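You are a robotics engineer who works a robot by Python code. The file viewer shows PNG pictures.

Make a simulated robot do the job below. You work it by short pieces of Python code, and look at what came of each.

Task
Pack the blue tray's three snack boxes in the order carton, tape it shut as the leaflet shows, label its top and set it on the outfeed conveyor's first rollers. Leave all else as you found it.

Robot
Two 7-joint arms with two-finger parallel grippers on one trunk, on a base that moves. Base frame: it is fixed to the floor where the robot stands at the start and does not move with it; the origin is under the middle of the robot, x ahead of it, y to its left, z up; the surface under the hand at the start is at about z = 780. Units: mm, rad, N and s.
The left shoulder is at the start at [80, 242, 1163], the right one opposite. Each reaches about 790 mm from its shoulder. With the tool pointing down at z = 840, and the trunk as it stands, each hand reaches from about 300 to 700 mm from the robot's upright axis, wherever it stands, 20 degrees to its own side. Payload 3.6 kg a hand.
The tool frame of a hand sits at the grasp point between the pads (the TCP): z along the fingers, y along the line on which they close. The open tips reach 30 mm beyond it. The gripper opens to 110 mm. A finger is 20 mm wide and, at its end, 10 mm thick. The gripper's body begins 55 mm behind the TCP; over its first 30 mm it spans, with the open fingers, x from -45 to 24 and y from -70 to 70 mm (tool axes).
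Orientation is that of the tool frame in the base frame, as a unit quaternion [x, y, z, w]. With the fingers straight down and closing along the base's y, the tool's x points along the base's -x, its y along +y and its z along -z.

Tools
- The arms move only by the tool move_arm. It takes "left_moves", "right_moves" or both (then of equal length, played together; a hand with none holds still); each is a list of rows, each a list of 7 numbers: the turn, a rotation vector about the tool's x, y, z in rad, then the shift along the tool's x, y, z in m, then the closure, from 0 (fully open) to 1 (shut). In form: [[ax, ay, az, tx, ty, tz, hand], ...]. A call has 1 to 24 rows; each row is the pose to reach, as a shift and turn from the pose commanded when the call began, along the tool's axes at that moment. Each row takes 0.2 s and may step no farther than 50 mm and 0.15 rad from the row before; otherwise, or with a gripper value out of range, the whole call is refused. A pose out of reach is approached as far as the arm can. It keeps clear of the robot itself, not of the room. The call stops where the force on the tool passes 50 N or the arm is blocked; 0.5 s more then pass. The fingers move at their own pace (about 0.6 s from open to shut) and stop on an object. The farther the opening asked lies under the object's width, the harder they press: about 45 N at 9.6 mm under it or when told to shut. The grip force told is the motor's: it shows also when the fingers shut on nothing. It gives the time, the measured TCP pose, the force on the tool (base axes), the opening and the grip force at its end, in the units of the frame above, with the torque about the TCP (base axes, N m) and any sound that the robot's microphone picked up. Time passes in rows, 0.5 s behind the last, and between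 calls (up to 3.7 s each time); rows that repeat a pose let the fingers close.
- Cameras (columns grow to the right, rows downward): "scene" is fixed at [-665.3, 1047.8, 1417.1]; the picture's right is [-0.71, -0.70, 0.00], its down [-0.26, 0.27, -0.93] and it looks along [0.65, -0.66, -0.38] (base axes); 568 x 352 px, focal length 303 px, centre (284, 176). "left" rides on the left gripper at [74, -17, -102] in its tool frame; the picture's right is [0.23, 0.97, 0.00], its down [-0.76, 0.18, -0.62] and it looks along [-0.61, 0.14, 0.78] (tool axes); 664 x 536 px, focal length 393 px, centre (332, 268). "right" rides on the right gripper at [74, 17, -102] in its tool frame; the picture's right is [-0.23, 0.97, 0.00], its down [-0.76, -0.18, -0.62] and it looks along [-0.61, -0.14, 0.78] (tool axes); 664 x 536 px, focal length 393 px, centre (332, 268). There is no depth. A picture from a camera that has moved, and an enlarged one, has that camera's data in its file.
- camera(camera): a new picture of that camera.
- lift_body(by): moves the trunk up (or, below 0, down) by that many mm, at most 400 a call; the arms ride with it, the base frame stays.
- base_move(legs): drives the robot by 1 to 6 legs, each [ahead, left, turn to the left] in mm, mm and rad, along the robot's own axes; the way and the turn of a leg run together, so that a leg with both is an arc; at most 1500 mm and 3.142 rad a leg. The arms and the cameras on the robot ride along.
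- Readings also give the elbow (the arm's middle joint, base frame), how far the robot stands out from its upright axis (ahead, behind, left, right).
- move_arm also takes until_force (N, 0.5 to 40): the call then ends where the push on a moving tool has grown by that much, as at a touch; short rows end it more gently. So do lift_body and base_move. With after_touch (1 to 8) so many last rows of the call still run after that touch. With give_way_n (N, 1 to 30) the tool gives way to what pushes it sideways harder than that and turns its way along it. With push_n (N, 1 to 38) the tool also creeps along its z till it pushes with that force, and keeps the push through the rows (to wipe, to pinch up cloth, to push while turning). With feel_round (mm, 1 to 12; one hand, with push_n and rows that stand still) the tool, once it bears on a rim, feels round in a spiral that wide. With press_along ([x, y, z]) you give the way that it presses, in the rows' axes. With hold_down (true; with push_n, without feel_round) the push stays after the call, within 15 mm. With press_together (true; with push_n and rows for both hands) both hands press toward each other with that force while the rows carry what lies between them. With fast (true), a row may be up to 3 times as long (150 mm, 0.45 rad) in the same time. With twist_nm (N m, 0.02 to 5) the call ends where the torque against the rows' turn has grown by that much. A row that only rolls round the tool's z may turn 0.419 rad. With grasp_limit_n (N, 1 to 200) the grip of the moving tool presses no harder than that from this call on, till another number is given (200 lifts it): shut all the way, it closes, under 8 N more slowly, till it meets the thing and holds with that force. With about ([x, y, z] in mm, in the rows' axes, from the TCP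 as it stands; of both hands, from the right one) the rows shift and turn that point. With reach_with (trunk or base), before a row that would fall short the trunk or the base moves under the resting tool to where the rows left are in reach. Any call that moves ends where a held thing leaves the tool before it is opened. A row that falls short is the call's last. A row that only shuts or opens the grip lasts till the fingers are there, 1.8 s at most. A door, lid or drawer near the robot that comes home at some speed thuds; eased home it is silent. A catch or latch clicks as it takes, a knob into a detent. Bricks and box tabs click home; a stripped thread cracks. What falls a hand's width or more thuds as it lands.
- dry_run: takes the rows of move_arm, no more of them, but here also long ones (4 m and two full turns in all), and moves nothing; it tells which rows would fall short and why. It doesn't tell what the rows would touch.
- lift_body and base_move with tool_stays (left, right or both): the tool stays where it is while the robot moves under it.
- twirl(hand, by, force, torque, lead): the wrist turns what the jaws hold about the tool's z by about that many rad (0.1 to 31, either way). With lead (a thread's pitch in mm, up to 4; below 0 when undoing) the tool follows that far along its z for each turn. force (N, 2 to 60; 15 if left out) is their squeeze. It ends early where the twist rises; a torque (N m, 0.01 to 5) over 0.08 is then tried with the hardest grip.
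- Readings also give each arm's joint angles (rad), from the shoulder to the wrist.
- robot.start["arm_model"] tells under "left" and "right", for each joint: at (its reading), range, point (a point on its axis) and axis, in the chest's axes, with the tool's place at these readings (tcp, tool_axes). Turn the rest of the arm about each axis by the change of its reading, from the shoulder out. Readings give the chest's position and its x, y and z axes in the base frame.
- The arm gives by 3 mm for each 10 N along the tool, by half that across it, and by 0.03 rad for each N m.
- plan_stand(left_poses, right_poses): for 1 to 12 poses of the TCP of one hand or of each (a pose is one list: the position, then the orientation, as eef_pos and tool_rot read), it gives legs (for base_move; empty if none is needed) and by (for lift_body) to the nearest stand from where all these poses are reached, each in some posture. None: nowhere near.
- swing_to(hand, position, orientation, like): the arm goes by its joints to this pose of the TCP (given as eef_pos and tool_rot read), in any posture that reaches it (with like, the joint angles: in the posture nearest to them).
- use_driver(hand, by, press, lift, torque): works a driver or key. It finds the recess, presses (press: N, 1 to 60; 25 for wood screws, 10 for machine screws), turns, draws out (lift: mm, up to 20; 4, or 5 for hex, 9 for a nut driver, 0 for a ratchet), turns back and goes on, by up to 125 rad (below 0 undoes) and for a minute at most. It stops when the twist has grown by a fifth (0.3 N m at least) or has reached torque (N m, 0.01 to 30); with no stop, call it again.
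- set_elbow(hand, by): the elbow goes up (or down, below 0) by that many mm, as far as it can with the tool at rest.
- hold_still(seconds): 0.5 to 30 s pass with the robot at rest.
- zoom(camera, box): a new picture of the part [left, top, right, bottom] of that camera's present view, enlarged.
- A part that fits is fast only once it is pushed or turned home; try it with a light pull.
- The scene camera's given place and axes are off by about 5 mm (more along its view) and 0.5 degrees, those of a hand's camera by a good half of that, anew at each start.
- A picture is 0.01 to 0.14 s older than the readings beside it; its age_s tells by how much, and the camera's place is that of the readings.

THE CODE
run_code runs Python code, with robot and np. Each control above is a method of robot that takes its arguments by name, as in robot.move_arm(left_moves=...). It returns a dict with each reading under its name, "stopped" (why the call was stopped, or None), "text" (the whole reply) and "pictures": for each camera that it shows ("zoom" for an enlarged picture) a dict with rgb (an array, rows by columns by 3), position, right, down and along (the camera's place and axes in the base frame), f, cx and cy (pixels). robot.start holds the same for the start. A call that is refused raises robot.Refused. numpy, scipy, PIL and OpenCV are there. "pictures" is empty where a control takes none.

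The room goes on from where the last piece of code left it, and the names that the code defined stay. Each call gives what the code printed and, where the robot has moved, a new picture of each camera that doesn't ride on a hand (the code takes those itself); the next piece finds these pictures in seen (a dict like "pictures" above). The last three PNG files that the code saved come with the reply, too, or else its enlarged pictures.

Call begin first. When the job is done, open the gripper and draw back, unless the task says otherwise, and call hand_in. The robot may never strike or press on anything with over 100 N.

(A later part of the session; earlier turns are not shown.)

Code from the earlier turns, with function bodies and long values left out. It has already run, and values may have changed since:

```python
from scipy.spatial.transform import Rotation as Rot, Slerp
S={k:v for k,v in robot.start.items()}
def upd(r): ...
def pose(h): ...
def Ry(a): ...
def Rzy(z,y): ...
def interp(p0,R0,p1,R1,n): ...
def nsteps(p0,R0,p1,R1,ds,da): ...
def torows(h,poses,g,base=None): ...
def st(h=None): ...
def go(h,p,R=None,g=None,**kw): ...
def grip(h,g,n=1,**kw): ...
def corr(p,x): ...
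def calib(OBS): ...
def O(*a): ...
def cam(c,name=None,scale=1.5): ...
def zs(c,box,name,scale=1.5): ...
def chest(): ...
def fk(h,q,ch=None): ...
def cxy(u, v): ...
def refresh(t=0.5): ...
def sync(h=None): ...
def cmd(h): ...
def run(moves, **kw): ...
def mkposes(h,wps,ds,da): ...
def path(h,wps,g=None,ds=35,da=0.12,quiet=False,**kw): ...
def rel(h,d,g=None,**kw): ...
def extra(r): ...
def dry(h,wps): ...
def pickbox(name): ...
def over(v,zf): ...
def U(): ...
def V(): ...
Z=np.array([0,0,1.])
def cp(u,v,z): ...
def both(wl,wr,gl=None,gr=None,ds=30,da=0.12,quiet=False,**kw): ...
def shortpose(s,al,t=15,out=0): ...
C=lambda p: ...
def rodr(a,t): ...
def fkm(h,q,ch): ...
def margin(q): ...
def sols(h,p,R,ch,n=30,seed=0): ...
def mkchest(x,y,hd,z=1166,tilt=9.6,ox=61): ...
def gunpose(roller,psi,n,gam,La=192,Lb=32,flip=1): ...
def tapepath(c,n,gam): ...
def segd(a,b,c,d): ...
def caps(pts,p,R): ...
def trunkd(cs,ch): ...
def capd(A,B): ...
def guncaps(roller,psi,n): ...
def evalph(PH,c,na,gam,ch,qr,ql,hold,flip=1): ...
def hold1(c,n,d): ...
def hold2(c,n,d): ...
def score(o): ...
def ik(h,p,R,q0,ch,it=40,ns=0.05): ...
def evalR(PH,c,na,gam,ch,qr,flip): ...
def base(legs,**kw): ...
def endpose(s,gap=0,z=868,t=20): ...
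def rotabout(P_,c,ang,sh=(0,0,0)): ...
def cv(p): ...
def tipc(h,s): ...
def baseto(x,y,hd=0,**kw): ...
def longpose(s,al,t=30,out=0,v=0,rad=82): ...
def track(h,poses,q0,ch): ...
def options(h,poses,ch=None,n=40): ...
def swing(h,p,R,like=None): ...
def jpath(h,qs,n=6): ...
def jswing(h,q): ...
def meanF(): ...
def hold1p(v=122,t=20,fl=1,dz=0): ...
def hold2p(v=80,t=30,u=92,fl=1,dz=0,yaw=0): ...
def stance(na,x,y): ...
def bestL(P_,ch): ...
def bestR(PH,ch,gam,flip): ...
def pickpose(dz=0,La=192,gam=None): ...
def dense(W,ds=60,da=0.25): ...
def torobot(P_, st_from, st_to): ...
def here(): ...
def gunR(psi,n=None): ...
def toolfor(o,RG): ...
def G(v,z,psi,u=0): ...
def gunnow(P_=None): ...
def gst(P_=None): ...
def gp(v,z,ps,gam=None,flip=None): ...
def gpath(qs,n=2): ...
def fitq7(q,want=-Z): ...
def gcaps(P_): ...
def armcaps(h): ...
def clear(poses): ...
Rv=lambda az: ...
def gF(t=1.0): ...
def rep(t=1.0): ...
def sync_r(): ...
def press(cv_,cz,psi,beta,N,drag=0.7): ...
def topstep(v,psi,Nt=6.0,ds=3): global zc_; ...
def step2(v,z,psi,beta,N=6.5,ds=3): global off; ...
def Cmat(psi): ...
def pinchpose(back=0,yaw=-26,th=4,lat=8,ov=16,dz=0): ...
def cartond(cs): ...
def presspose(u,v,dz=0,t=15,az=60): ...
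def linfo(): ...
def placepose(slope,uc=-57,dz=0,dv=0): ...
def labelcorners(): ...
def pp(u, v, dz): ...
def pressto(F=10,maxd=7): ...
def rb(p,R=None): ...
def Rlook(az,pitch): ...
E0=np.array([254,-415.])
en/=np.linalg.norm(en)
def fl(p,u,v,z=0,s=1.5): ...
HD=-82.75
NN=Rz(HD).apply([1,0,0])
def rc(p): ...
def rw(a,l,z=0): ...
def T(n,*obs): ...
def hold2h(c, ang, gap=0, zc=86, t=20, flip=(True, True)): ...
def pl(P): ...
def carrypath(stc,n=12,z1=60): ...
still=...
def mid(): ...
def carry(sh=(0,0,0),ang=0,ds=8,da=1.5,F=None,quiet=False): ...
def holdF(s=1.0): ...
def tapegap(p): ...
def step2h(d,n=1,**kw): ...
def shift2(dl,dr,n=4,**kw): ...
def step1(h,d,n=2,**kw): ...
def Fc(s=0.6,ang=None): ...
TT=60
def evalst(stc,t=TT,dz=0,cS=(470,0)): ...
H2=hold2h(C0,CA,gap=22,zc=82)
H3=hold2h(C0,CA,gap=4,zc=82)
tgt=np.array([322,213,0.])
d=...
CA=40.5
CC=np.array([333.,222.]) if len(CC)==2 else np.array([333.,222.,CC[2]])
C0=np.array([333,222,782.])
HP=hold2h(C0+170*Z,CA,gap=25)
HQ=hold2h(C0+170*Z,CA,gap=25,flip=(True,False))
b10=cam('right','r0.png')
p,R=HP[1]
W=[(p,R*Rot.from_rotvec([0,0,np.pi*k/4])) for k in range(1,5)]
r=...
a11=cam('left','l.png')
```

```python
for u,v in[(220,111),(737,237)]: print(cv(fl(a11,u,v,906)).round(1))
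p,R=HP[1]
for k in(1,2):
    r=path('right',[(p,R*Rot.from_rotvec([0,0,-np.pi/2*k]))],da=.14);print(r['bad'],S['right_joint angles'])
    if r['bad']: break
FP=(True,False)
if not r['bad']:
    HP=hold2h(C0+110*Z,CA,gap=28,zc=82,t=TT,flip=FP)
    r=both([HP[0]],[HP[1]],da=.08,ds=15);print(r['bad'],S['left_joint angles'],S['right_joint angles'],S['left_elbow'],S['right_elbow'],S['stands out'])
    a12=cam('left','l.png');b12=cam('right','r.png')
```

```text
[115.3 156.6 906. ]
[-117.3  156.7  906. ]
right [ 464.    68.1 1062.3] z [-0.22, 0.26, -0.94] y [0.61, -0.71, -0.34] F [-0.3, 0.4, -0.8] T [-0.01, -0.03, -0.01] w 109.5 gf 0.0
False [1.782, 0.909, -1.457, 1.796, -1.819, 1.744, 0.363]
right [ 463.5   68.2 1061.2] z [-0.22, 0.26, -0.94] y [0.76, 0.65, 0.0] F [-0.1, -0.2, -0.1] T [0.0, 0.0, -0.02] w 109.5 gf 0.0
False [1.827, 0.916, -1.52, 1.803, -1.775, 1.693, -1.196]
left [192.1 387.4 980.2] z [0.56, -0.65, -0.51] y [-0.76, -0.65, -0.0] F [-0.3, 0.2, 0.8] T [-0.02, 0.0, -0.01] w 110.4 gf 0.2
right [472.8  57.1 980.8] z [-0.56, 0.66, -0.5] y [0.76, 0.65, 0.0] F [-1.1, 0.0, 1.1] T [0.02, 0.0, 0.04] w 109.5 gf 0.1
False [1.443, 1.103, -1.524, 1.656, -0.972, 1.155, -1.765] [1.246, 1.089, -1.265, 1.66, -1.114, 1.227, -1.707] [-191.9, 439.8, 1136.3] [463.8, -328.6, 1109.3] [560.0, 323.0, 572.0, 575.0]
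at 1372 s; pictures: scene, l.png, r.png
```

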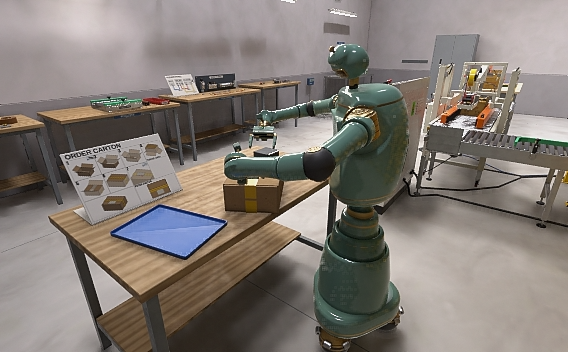

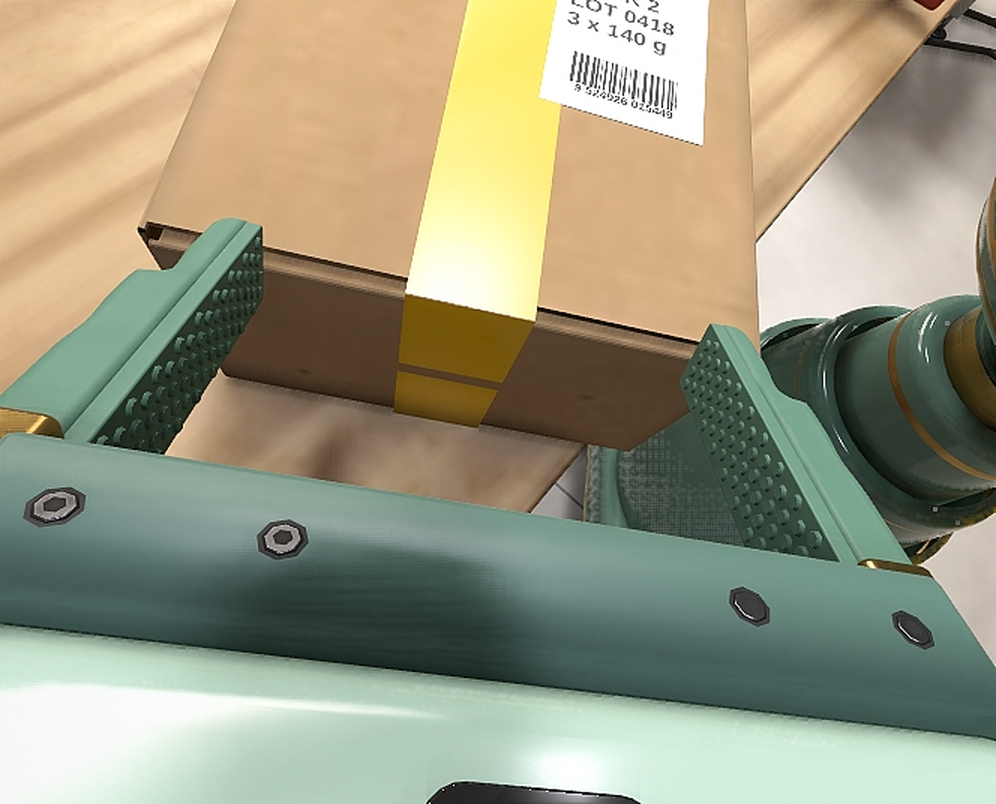

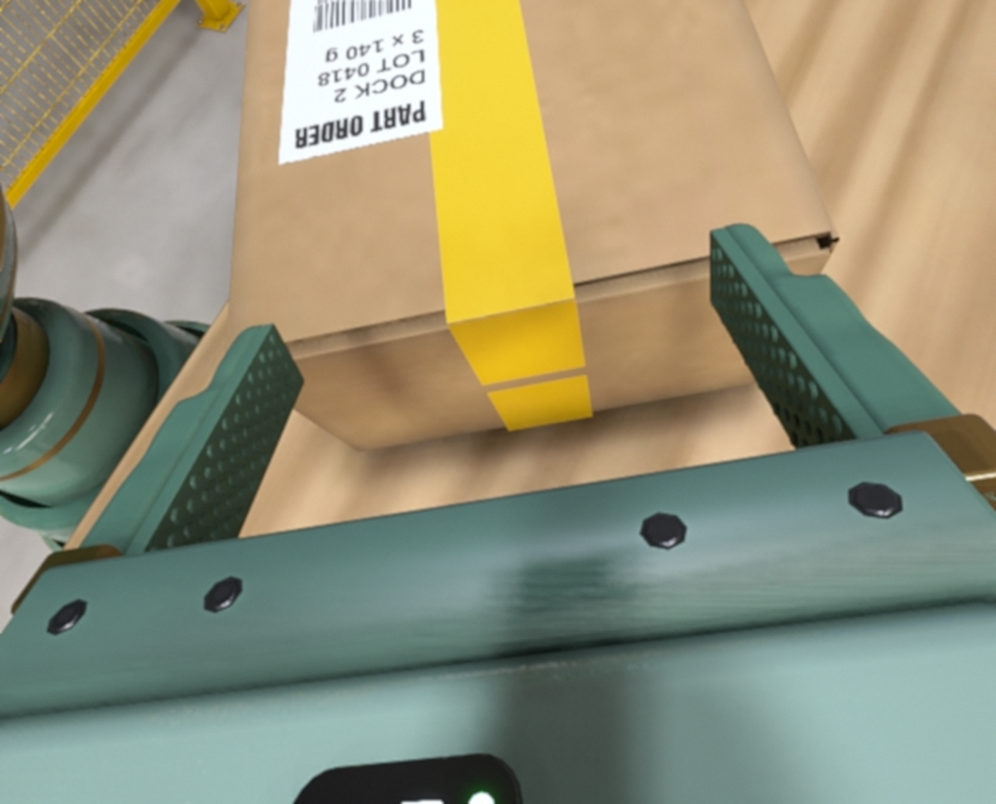

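```python
C0=cp(0,1,782)
H2=hold2h(C0,CA,gap=22,zc=84,t=TT,flip=FP);H3=hold2h(C0,CA,gap=4,zc=84,t=TT,flip=FP)
r=both([H2[0]],[H2[1]],ds=12,until_force=5);print(r['stopped'])
assert not r['bad']
r=both([H3[0]],[H3[1]],ds=4,until_force=3,quiet=True);print(r['stopped'])
r=upd(robot.move_arm(left_moves=still,right_moves=still,push_n=10,press_together=True));extra(r);sync();Fc()
SQ=20
r=upd(robot.move_arm(left_moves=still,right_moves=still,push_n=SQ,press_together=True));extra(r);sync();Fc()
a13=cam('left');b13=cam('right')
r=carry([0,0,20],ds=3);print(r['bad']);Fc(1)
a14=cam('left');b14=cam('right');Fc(6)
a15=cam('left','l.png');b15=cam('right','r.png')
for p_ in(a13,a14,a15,b13,b14,b15): print(tapegap(p_))
```

```text
left [195.2 386.2 872.4] z [0.56, -0.66, -0.5] y [-0.76, -0.65, -0.0] F [0.4, 0.6, -1.0] T [-0.03, -0.01, 0.01] w 110.4 gf 0.1
right [468.1  63.4 871.5] z [-0.56, 0.66, -0.5] y [0.76, 0.65, 0.0] F [-0.3, -0.3, -0.4] T [-0.02, 0.0, 0.02] w 109.5 gf 0.2
None
None
  L(u,v,z) [-0.4  9.5  1. ] R [  1.2 -10.8  -1.5] z 872.4 872.1
  L(u,v,z) [-1.1 19.   1.6] R [ -1.  -21.4  -1. ] z 872.5 872.8
left [209.5 368.3 890.2] z [0.56, -0.65, -0.51] y [-0.76, -0.65, -0.0] F [-13.1, 15.4, -3.1] T [0.16, 0.19, -0.26] w 110.4 gf 0.1
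right [454.2  80.5 890.2] z [-0.56, 0.66, -0.51] y [0.76, 0.65, 0.0] F [12.6, -15.9, -3.8] T [-0.2, -0.18, 0.14] w 109.5 gf 0.0
False
  L(u,v,z) [-0.2 20.1 -2.9] R [  0.2 -20.1  -3.4] z 890.1 890.1
  L(u,v,z) [-0.5 20.2 -3.2] R [  0.3 -20.   -3.6] z 890.1 890.0
[]
[]
[]
[85, 86, 205, 217, 266]
[84, 87, 204, 218, 267]
[84, 87, 204, 218, 267]
at 1398 s; pictures: scene, l.png, r.png
```

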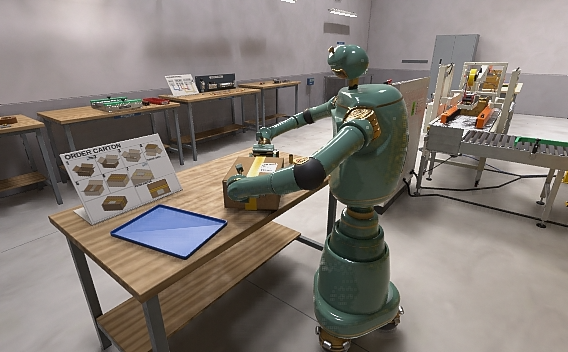

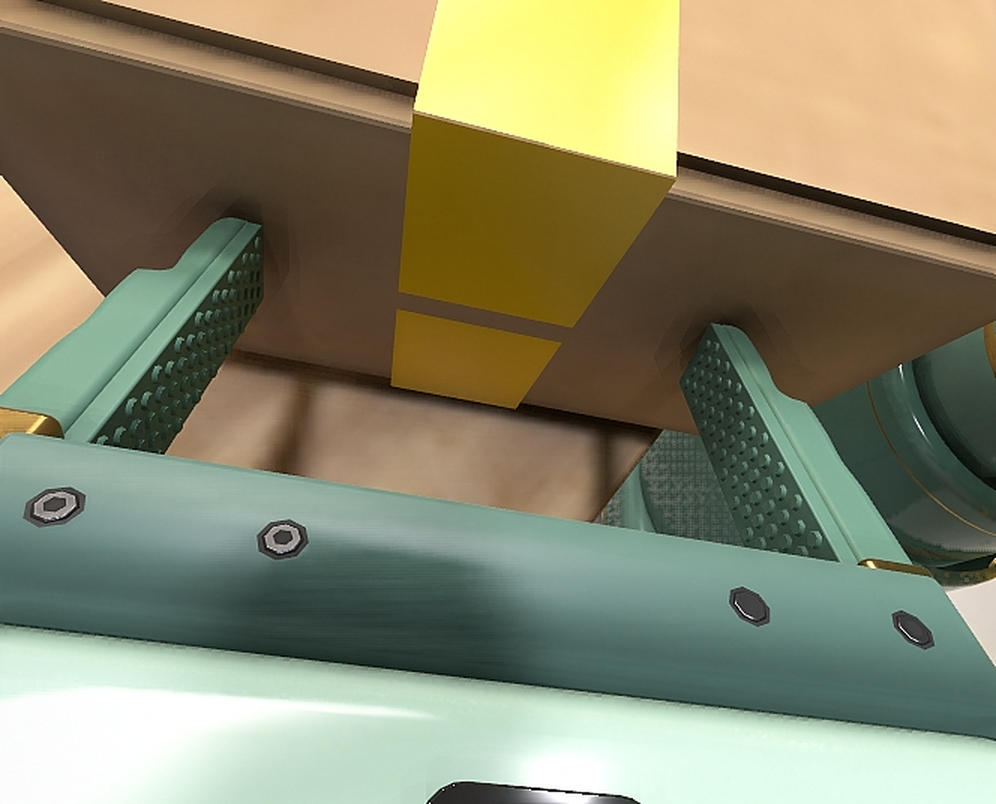

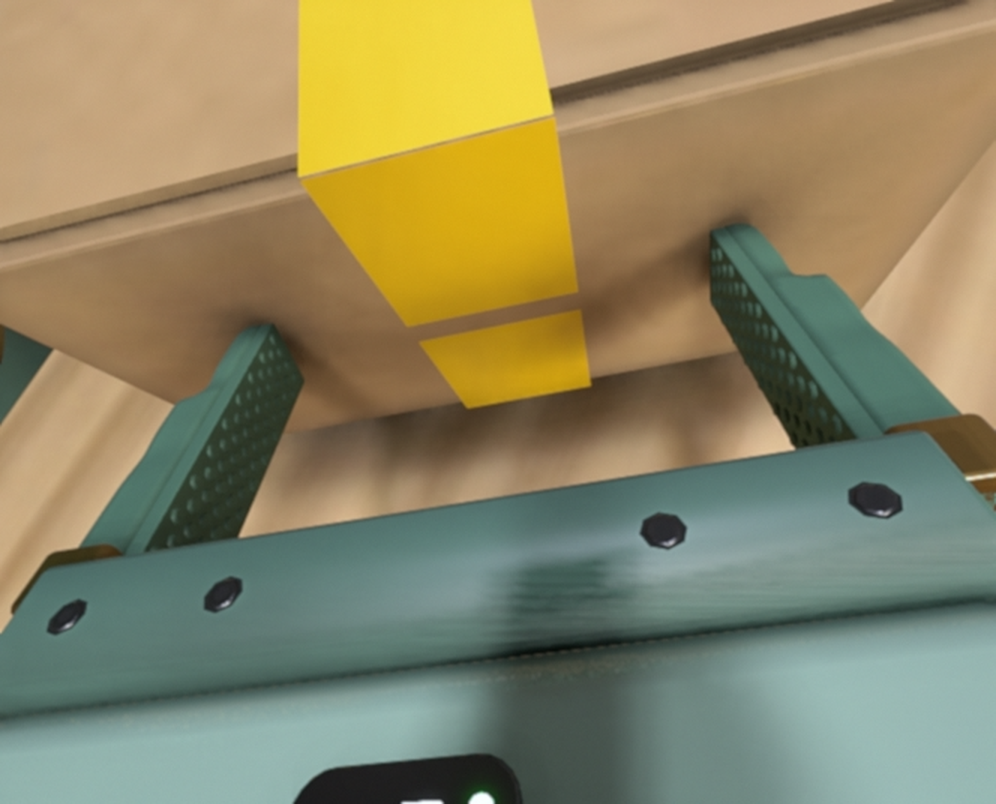

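```python
def FC(s=0.6): Fc(s,here()[2])
def slip():
    b=cam('right');print('tape rows',tapegap(b))
r=base([[-70,0,0]]);print(r['stopped']);FC();slip()
r=carry([0,0,90],ds=8);print(r['bad'],S['left_joint angles'],S['right_joint angles'],S['stands out']);FC();slip()
cam('left','l.png');
```

```text
base [-94.7, -144.1, 0.712]
None
  L(u,v,z) [-0.2 19.7 -3. ] R [ -0.3 -19.8  -3.3] z 891.4 889.6
tape rows [84, 87, 204, 218, 267]
left [158.3 322.  981.6] z [0.56, -0.66, -0.51] y [-0.76, -0.65, 0.0] F [-13.7, 15.5, -3.1] T [0.16, 0.13, -0.24] w 110.4 gf 0.1
right [403.6  33.5 980. ] z [-0.55, 0.66, -0.51] y [0.77, 0.64, -0.0] F [13.7, -15.2, -3.5] T [-0.21, -0.18, 0.18] w 109.5 gf 0.0
False [1.47, 1.056, -1.543, 1.682, -0.984, 1.098, -1.686] [1.274, 1.047, -1.286, 1.703, -1.147, 1.155, -1.599] [563.0, 306.0, 565.0, 569.0]
  L(u,v,z) [-0.4 19.7 -3.4] R [  0.  -20.2  -3.3] z 981.7 980.5
tape rows [84, 86, 204, 218, 268]
at 1406 s; pictures: scene, l.png
```

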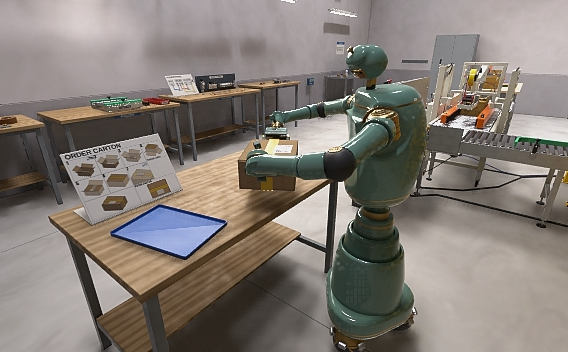

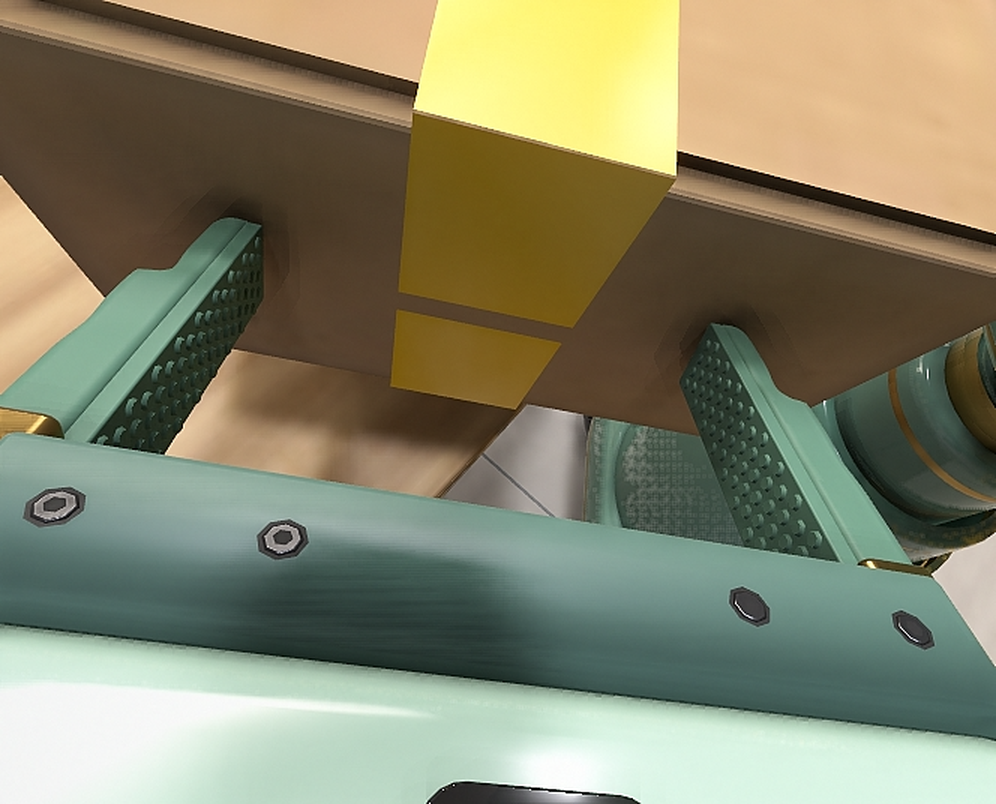

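```python
P=rw(250,-420)
r=baseto(P[0],P[1],40);print(r['stopped']);FC();slip()
for hd_ in(0,-42,HD):
    if r['stopped']: break
    r=baseto(P[0],P[1],hd_);print(r['stopped']);FC();slip()
print(rc([*here()[:2],0]),here(),S['stands out'])
```

```text
base [-378.5, -302.5, 0.699]
None
  L(u,v,z) [-0.3 20.7 -3.2] R [  0.  -20.4  -3.6] z 981.2 981.6
tape rows [84, 86, 197, 233, 267]
base [-389.8, -293.9, 0.009]
None
  L(u,v,z) [-0.1 20.9 -3. ] R [  0.2 -21.   -3.9] z 981.6 980.4
tape rows [84, 88, 203, 219, 221, 240, 266]
base [-386.1, -306.6, -0.726]
None
  L(u,v,z) [-0.4 20.8 -3.7] R [  0.4 -20.8  -3.4] z 981.0 980.1
tape rows [84]
base [-382.6, -298.2, -1.45]
None
  L(u,v,z) [-0.3 20.4 -3.3] R [  0.2 -20.6  -4.2] z 980.6 981.4
tape rows [56, 83]
[ 247.5 -417.2    0. ] (-382.6, -298.2, np.float64(-83.07888029396936)) [563.0, 299.0, 565.0, 569.0]
at 1453 s; pictures: scene
```

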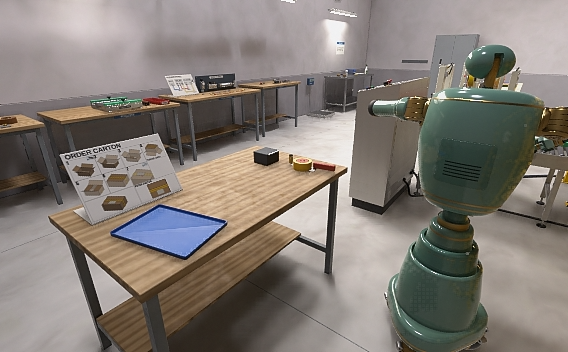

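```python
cam('right','r0.png')
P=rw(1450,-420);r=baseto(P[0],P[1],HD);print(r['stopped']);FC()
print(rc([*here()[:2],0]),here(),S['stands out'],rc(mid()),rc(S['left_elbow']),rc(S['right_elbow']))
a16=cam('left','l.png');b16=cam('right','r.png')
```

```text
base [-228.7, -1490.8, -1.439]
None
  L(u,v,z) [-0.  21.  -3.5] R [  0.5 -20.3  -3.7] z 981.1 980.4
[1449.9 -415.     0. ] (-228.7, -1490.7, np.float64(-82.44862671932546)) [563.0, 296.0, 565.0, 569.0] [1938.4 -408.   980.8] [1691.4   83.6 1134. ] [1693.7 -909.  1107. ]
at 1491 s; pictures: scene, r0.png, l.png, r.png
```

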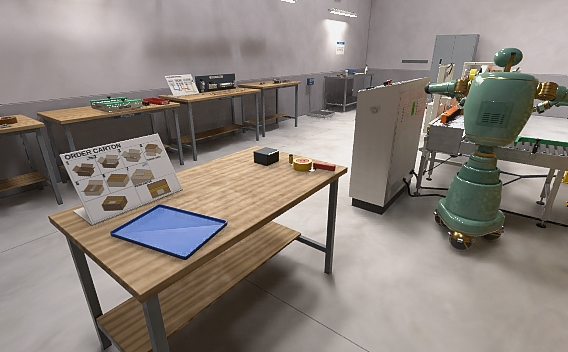

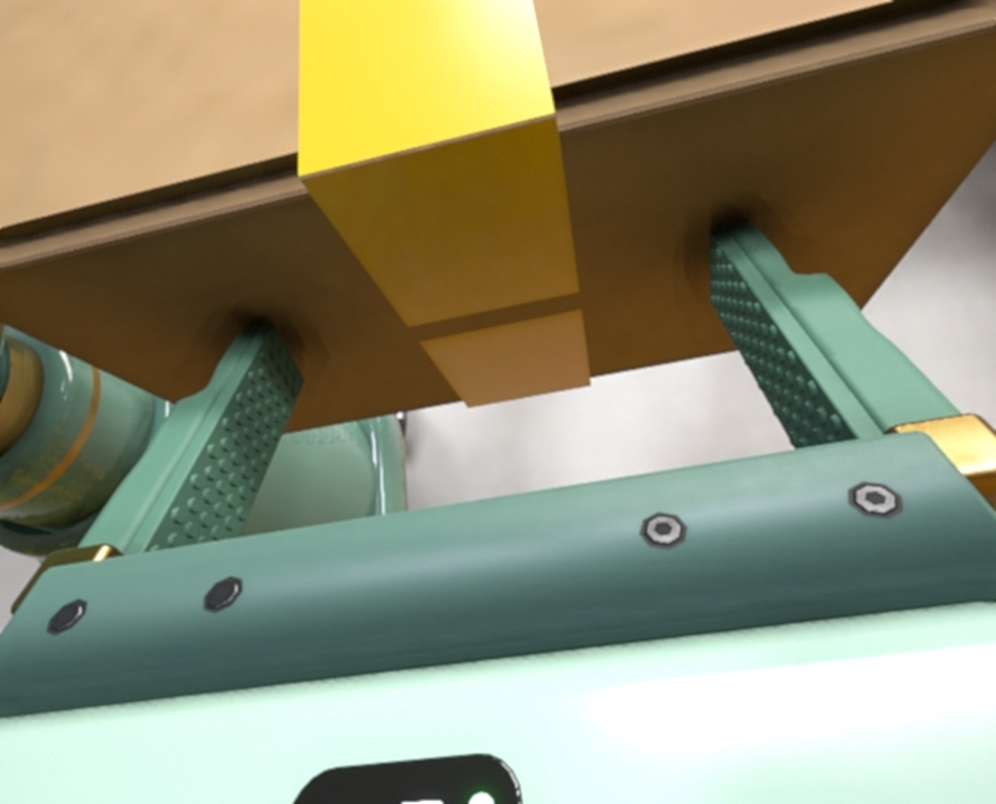

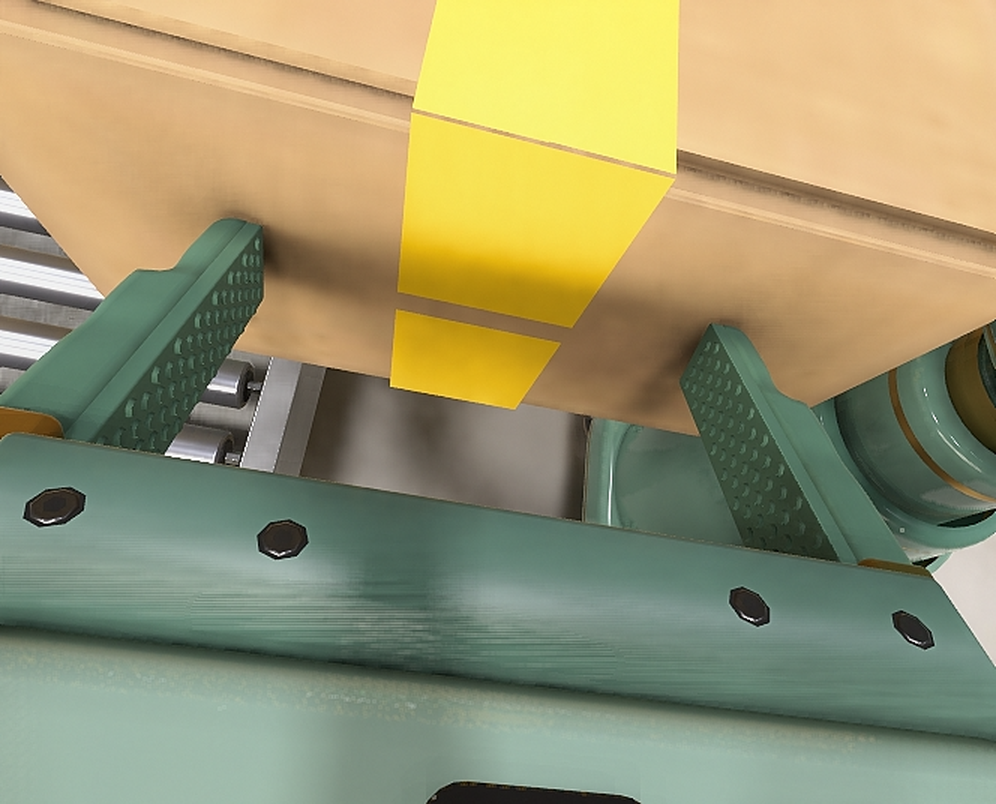

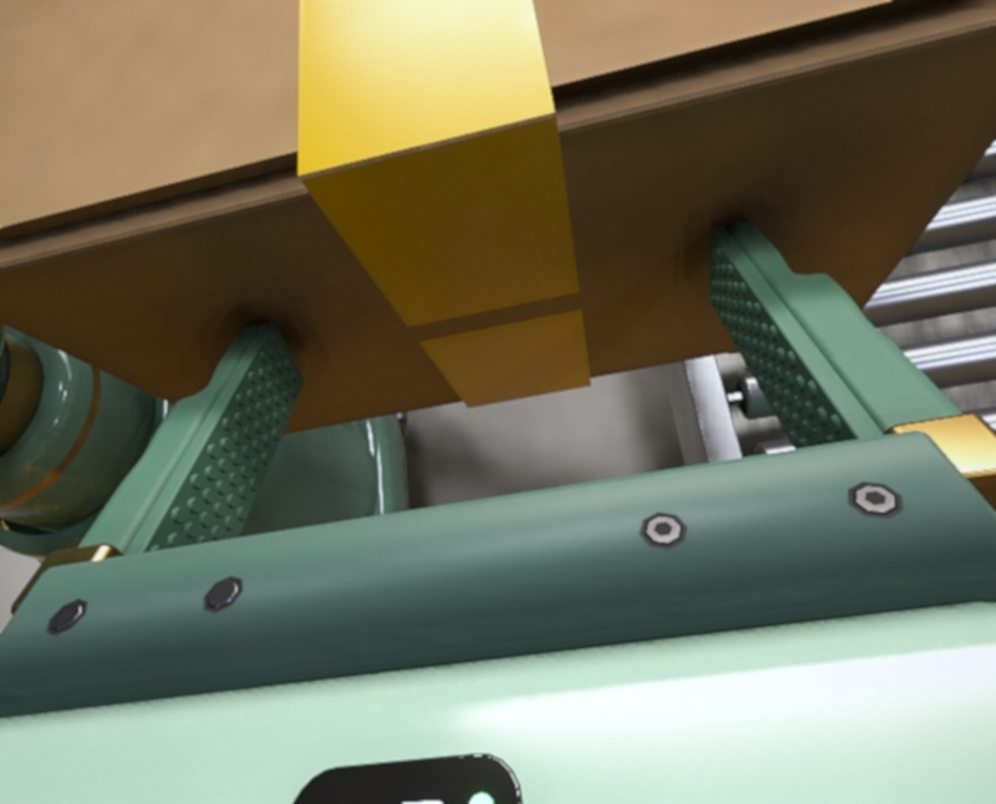

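```python
r=carry(NN*55,ds=6);print(r['bad'],S['left_joint angles'],S['right_joint angles'],S['stands out'])
assert not r['bad']
P=rw(1780,-385);r=baseto(P[0],P[1],HD);print(r['stopped']);FC()
print(rc([*here()[:2],0]),here(),S['stands out'],rc(mid()),rc(S['left_elbow']),rc(S['right_elbow']))
print([rc(pose(h)[0]) for h in('left','right')])
a17=cam('left','l.png');b17=cam('right','r.png');zs('scene',[430,40,568,250],'s.png',scale=2);
```

```text
left [   34.1 -2004.5   981.2] z [-0.85, -0.11, -0.51] y [-0.13, 0.99, -0.0] F [19.8, 2.4, -3.1] T [0.02, -0.21, -0.29] w 110.4 gf 0.0
right [ -339.7 -2053.2   979.8] z [0.85, 0.11, -0.51] y [0.13, -0.99, -0.0] F [-20.7, -2.0, -4.0] T [0.0, 0.27, 0.19] w 109.5 gf 0.1
False [1.487, 0.899, -1.525, 1.407, -0.995, 1.237, -1.789] [1.333, 0.895, -1.292, 1.435, -1.171, 1.29, -1.702] [618.0, 296.0, 532.0, 538.0]
base [-156.9, -1817.5, -1.447]
None
  L(u,v,z) [ 0.1 20.5 -3.3] R [  0.3 -20.2  -3.6] z 981.5 982.5
[1783.1 -385.     0. ] (-156.9, -1817.4, np.float64(-82.90699295543013)) [617.0, 311.0, 533.0, 538.0] [2330.8 -380.7  982. ] [2070.6   85.  1125.4] [2066.1 -850.1 1104.7]
[array([2331.3, -190.5,  981.5]), array([2330.3, -570.9,  982.5])]
at 1510 s; pictures: scene, l.png, r.png, s.png
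```

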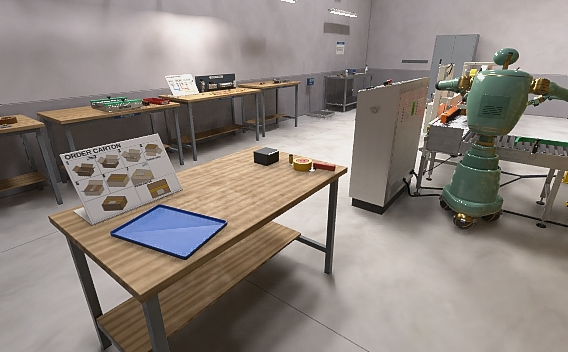

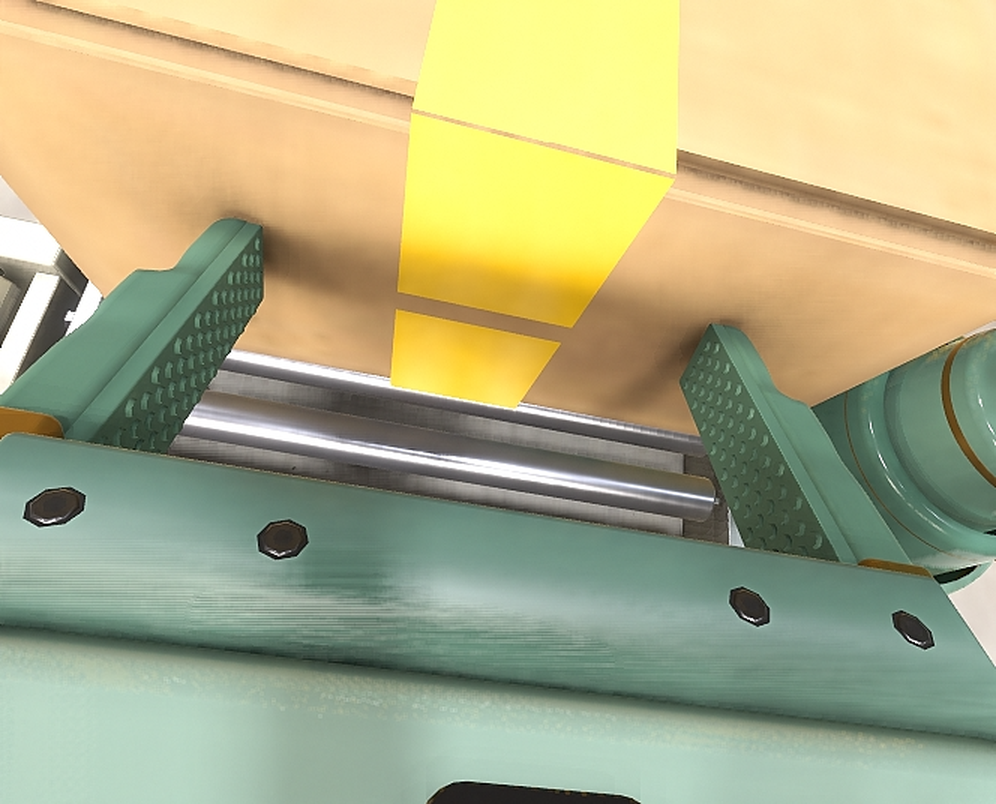

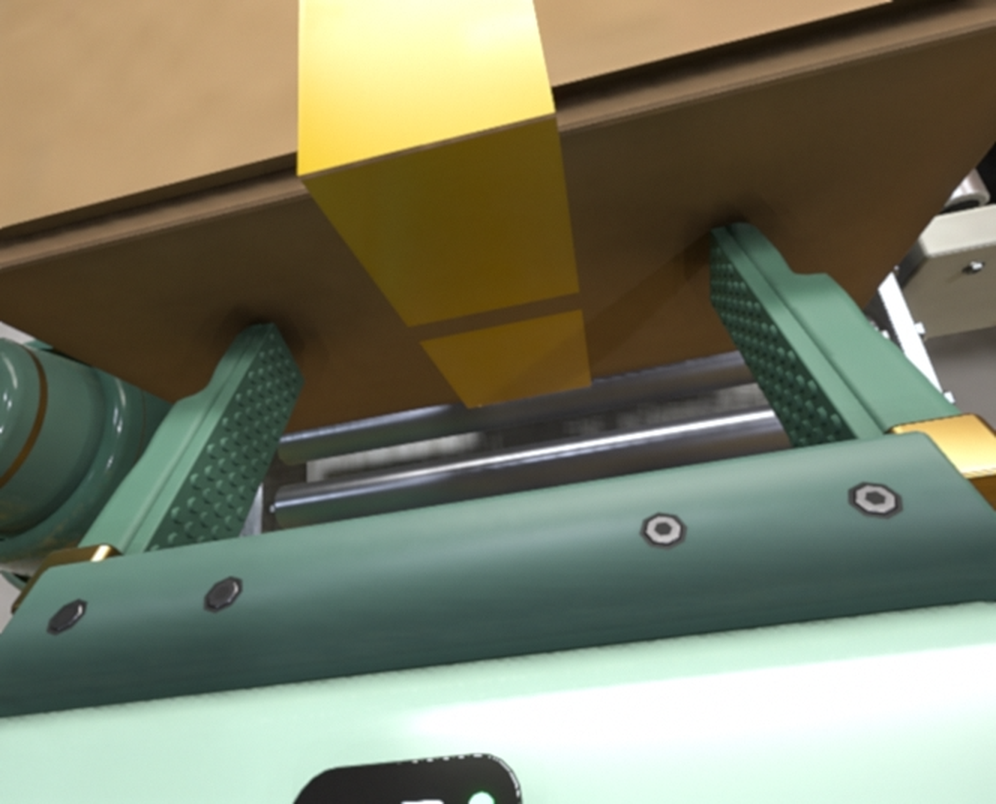

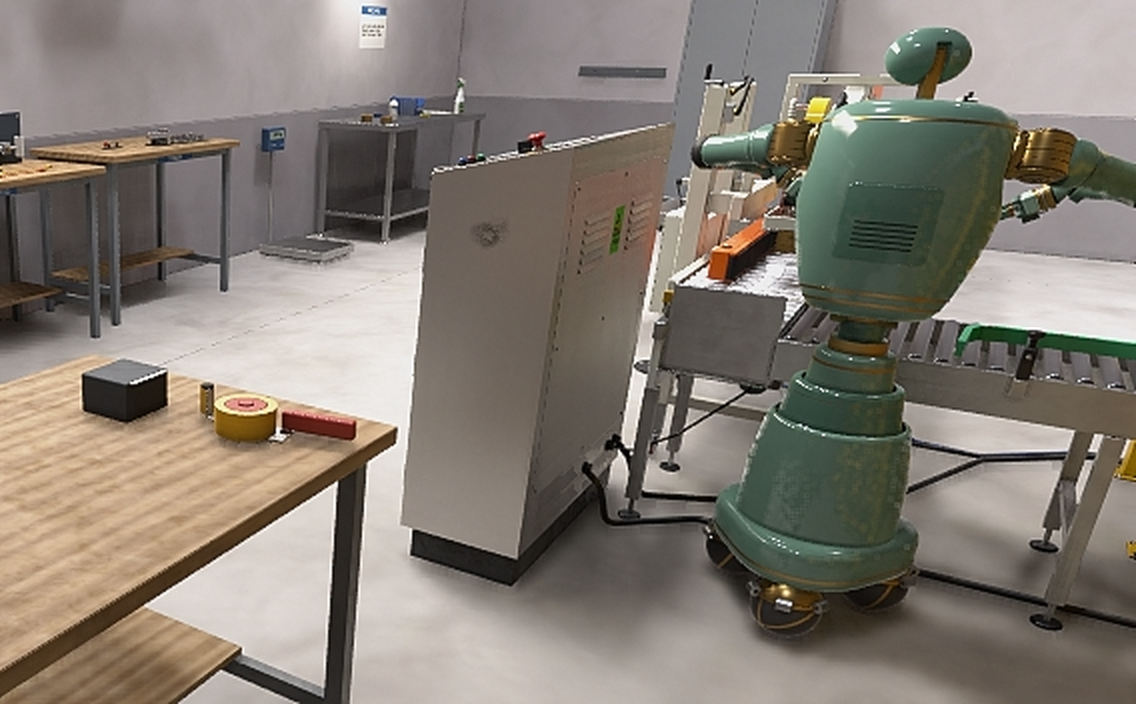

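```python
r=upd(robot.lift_body(by=-110));extra(r);sync();print(r['stopped'],S['chest position']);FC()
print(rc(mid()),rc(S['left_elbow']),rc(S['right_elbow']),S['left_joint angles'],S['right_joint angles'])
d=rw(2330,-362,650+91+25)-mid();print(d)
for h in('left','right'): dry(h,[(cmd(h)[0]+d-35*Z,cmd(h)[1])])
a18=cam('left','l.png');b18=cam('right','r.png')
```

```text
None [-142.8, -1916.7, 1072.0]
  L(u,v,z) [-0.6 21.6 -3.1] R [  0.  -21.2  -3.8] z 871.6 871.2
[2331.9 -380.   871.4] [2075.2  103.2  968.8] [2068.4 -864.9  963.8] [1.271, 0.97, -1.068, 1.625, -1.311, 1.312, -1.595] [1.201, 0.96, -0.981, 1.646, -1.358, 1.323, -1.564]
[  17.6    4.2 -105.4]
every row is in reach
every row is in reach
at 1516 s; pictures: scene, l.png, r.png
```

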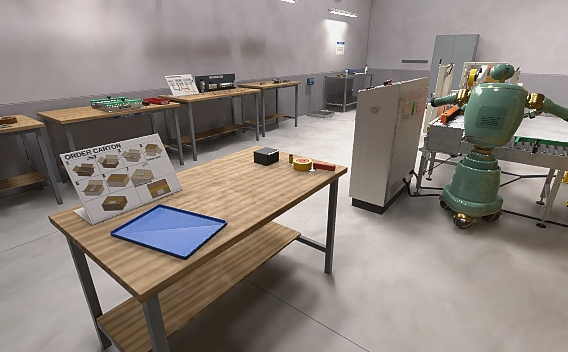

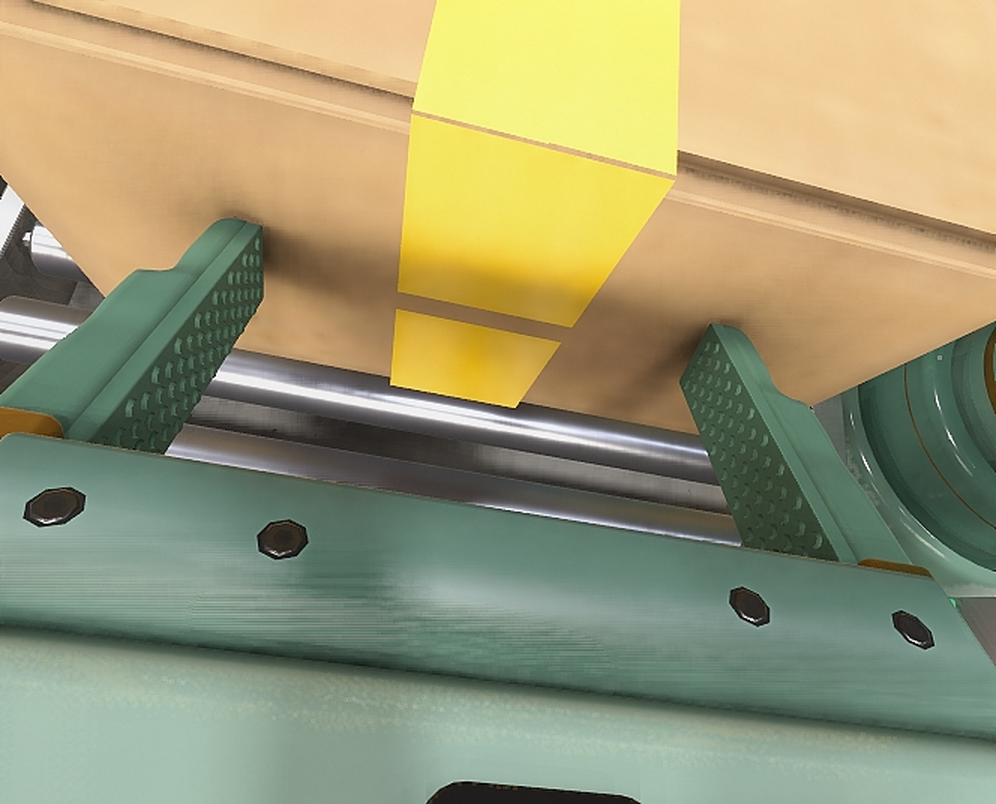

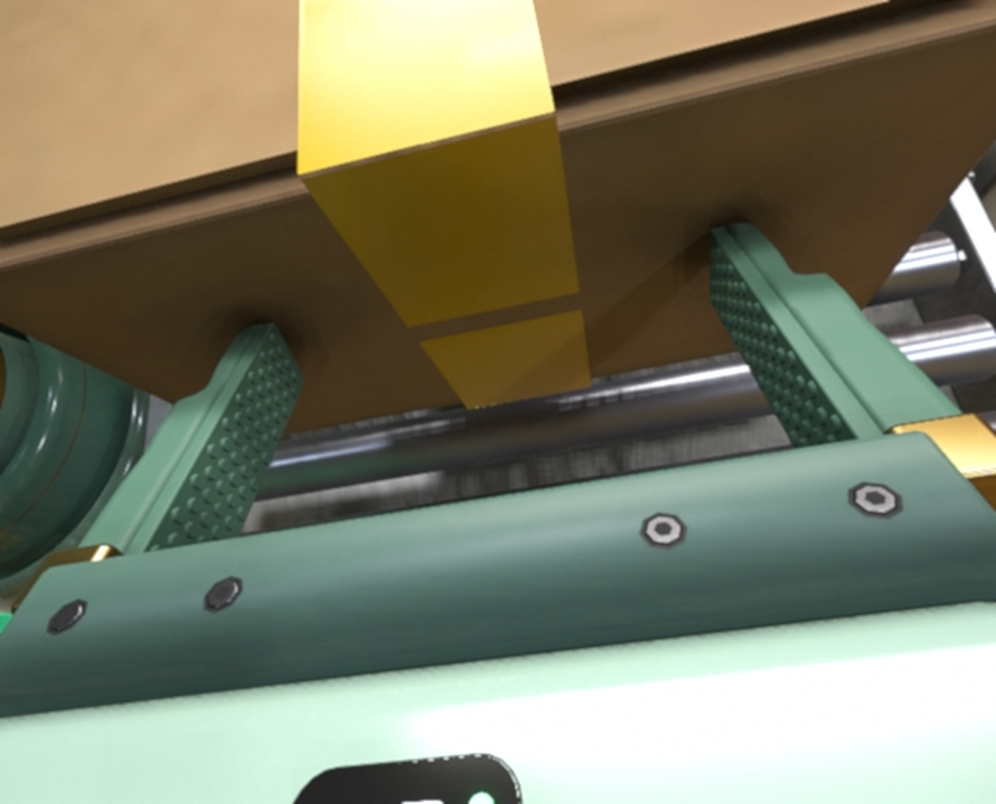

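```python
r=carry(d*0.55,ds=5,quiet=True);FC();print(r['bad'],rc(mid()),rc(S['left_elbow']),rc(S['right_elbow']))
assert not r['bad'] and min(S['left_elbow'][2],S['right_elbow'][2])>880
d=rw(2330,-360,650+91+25)-mid()
r=carry(d,ds=5,quiet=True);FC();print(r['bad'],rc(mid()),rc(S['left_elbow']),rc(S['right_elbow']),S['chest position'])
a19=cam('left','l.png');b19=cam('right','r.png');zs('scene',[430,70,568,190],'s.png',scale=2);
```

```text
L(u,v,z) [ 0.1 20.7 -3.2] R [ -0.2 -20.5  -3.5] z 812.8 811.8
False [2329.6 -369.7  812.3] [2067.4   94.8  950.6] [2070.2 -853.7  936.1]
  L(u,v,z) [ 0.2 21.1 -3.4] R [  0.1 -20.9  -3.5] z 766.0 766.6
False [2331.2 -360.3  766.3] [2065.1   88.5  933.3] [2074.6 -839.6  915.2] [-142.8, -1916.6, 1072.0]
at 1527 s; pictures: scene, l.png, r.png, s.png
```

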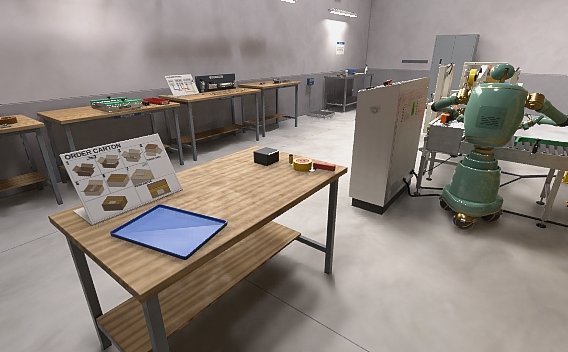

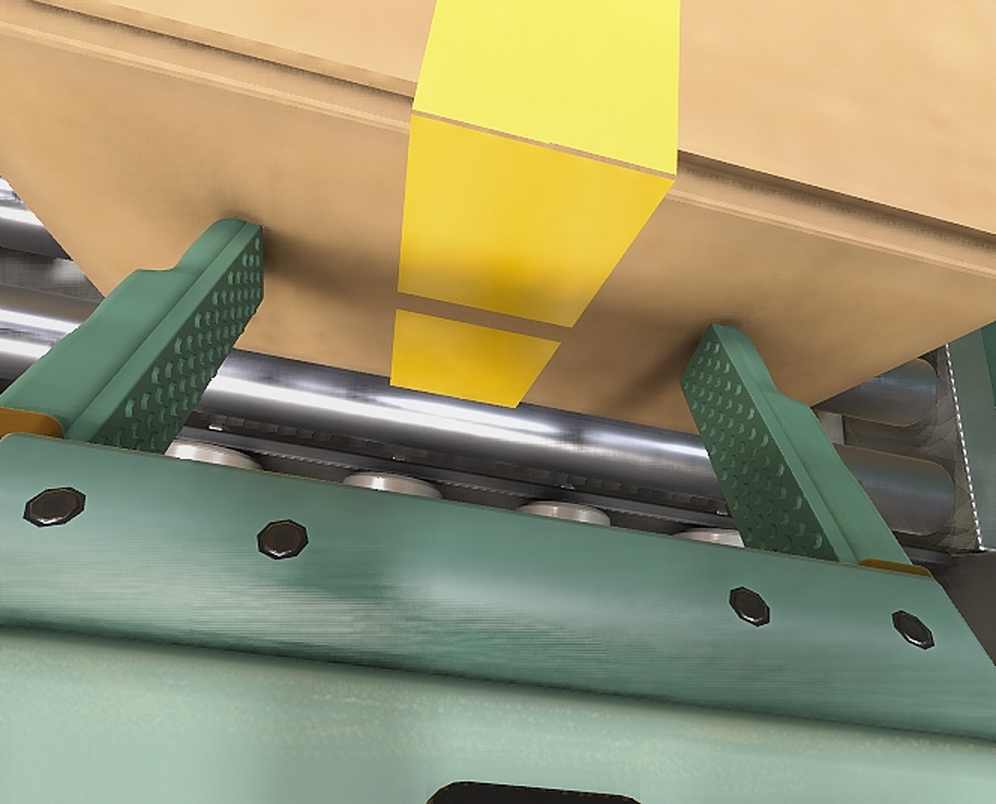

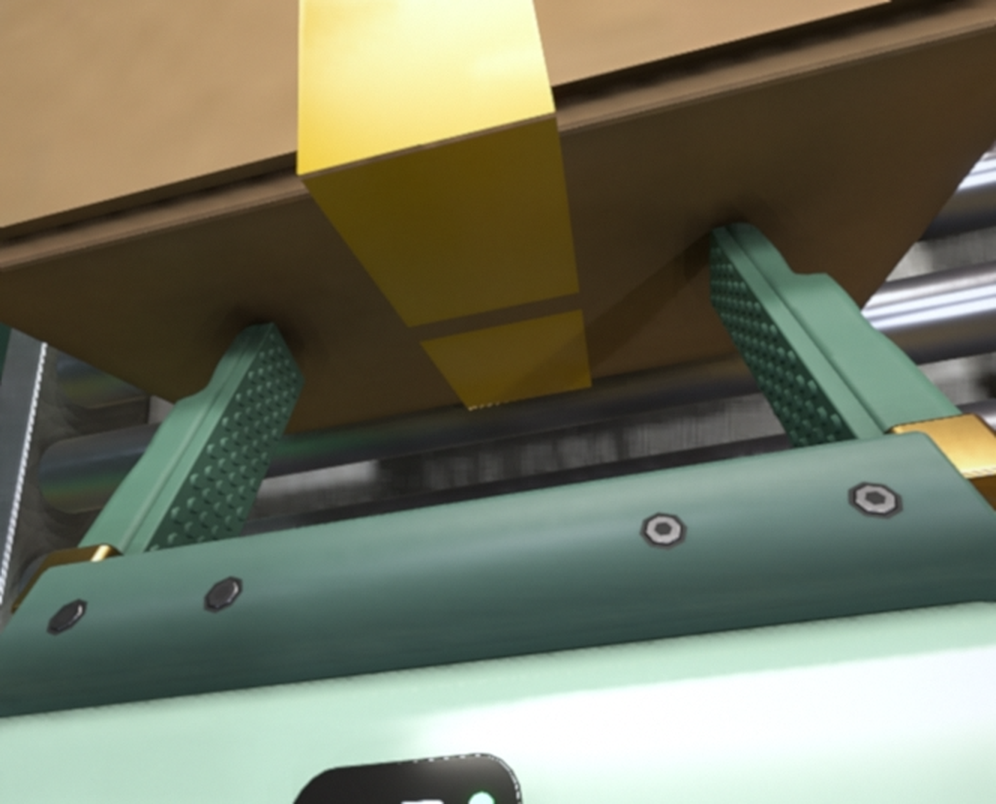

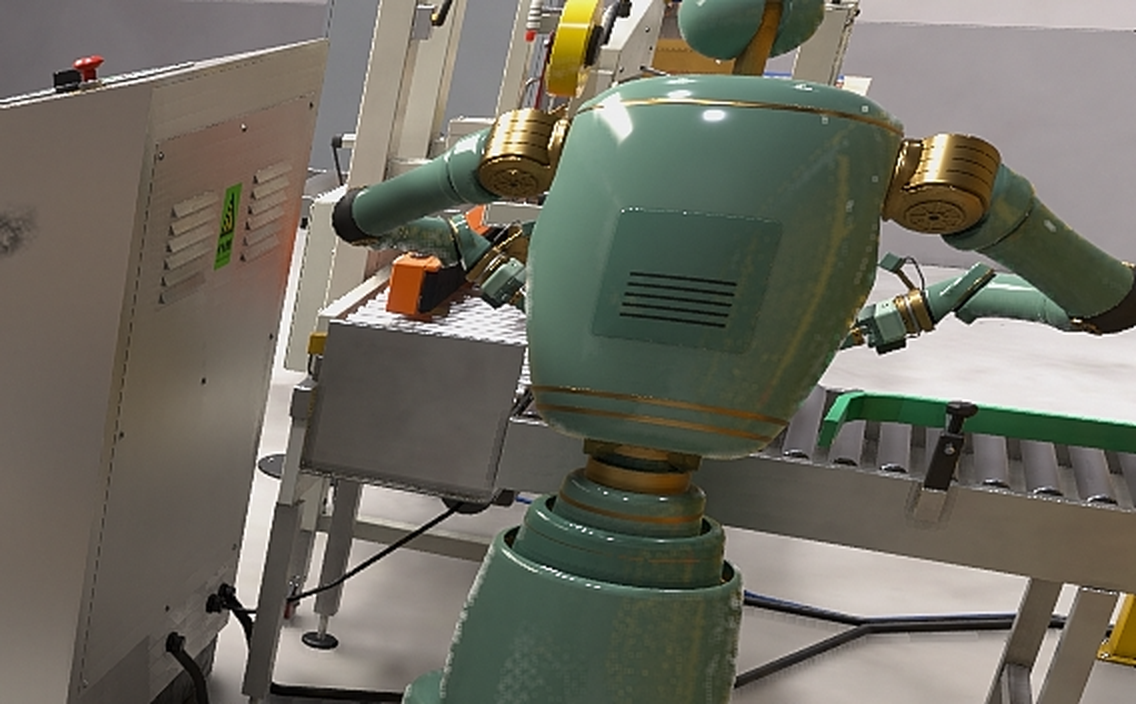

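```python
def W_():
    r=upd(robot.hold_still(seconds=0.6));a=r['left_mean force'][2];b=r['right_mean force'][2];print('z',mid()[2].round(1),'Fz',a,b);return a+b
r=carry([0,0,-14],ds=3,quiet=True);w=W_()
for k in range(12):
    if w>-1.5: break
    r=carry([0,0,-2.5],ds=1.3,quiet=True);w=W_()
FC();cam('left','l.png');cam('right','r.png');
```

```text
z 752.2 Fz -3.23 -3.6
z 749.6 Fz -3.33 -3.51
z 747.2 Fz -3.08 -3.43
z 745.0 Fz -3.08 -3.48
z 744.6 Fz 0.78 -0.93
  L(u,v,z) [-0.5 21.1  1.1] R [  0.3 -20.3  -0.9] z 744.9 744.3
at 1542 s; pictures: scene, l.png, r.png
```

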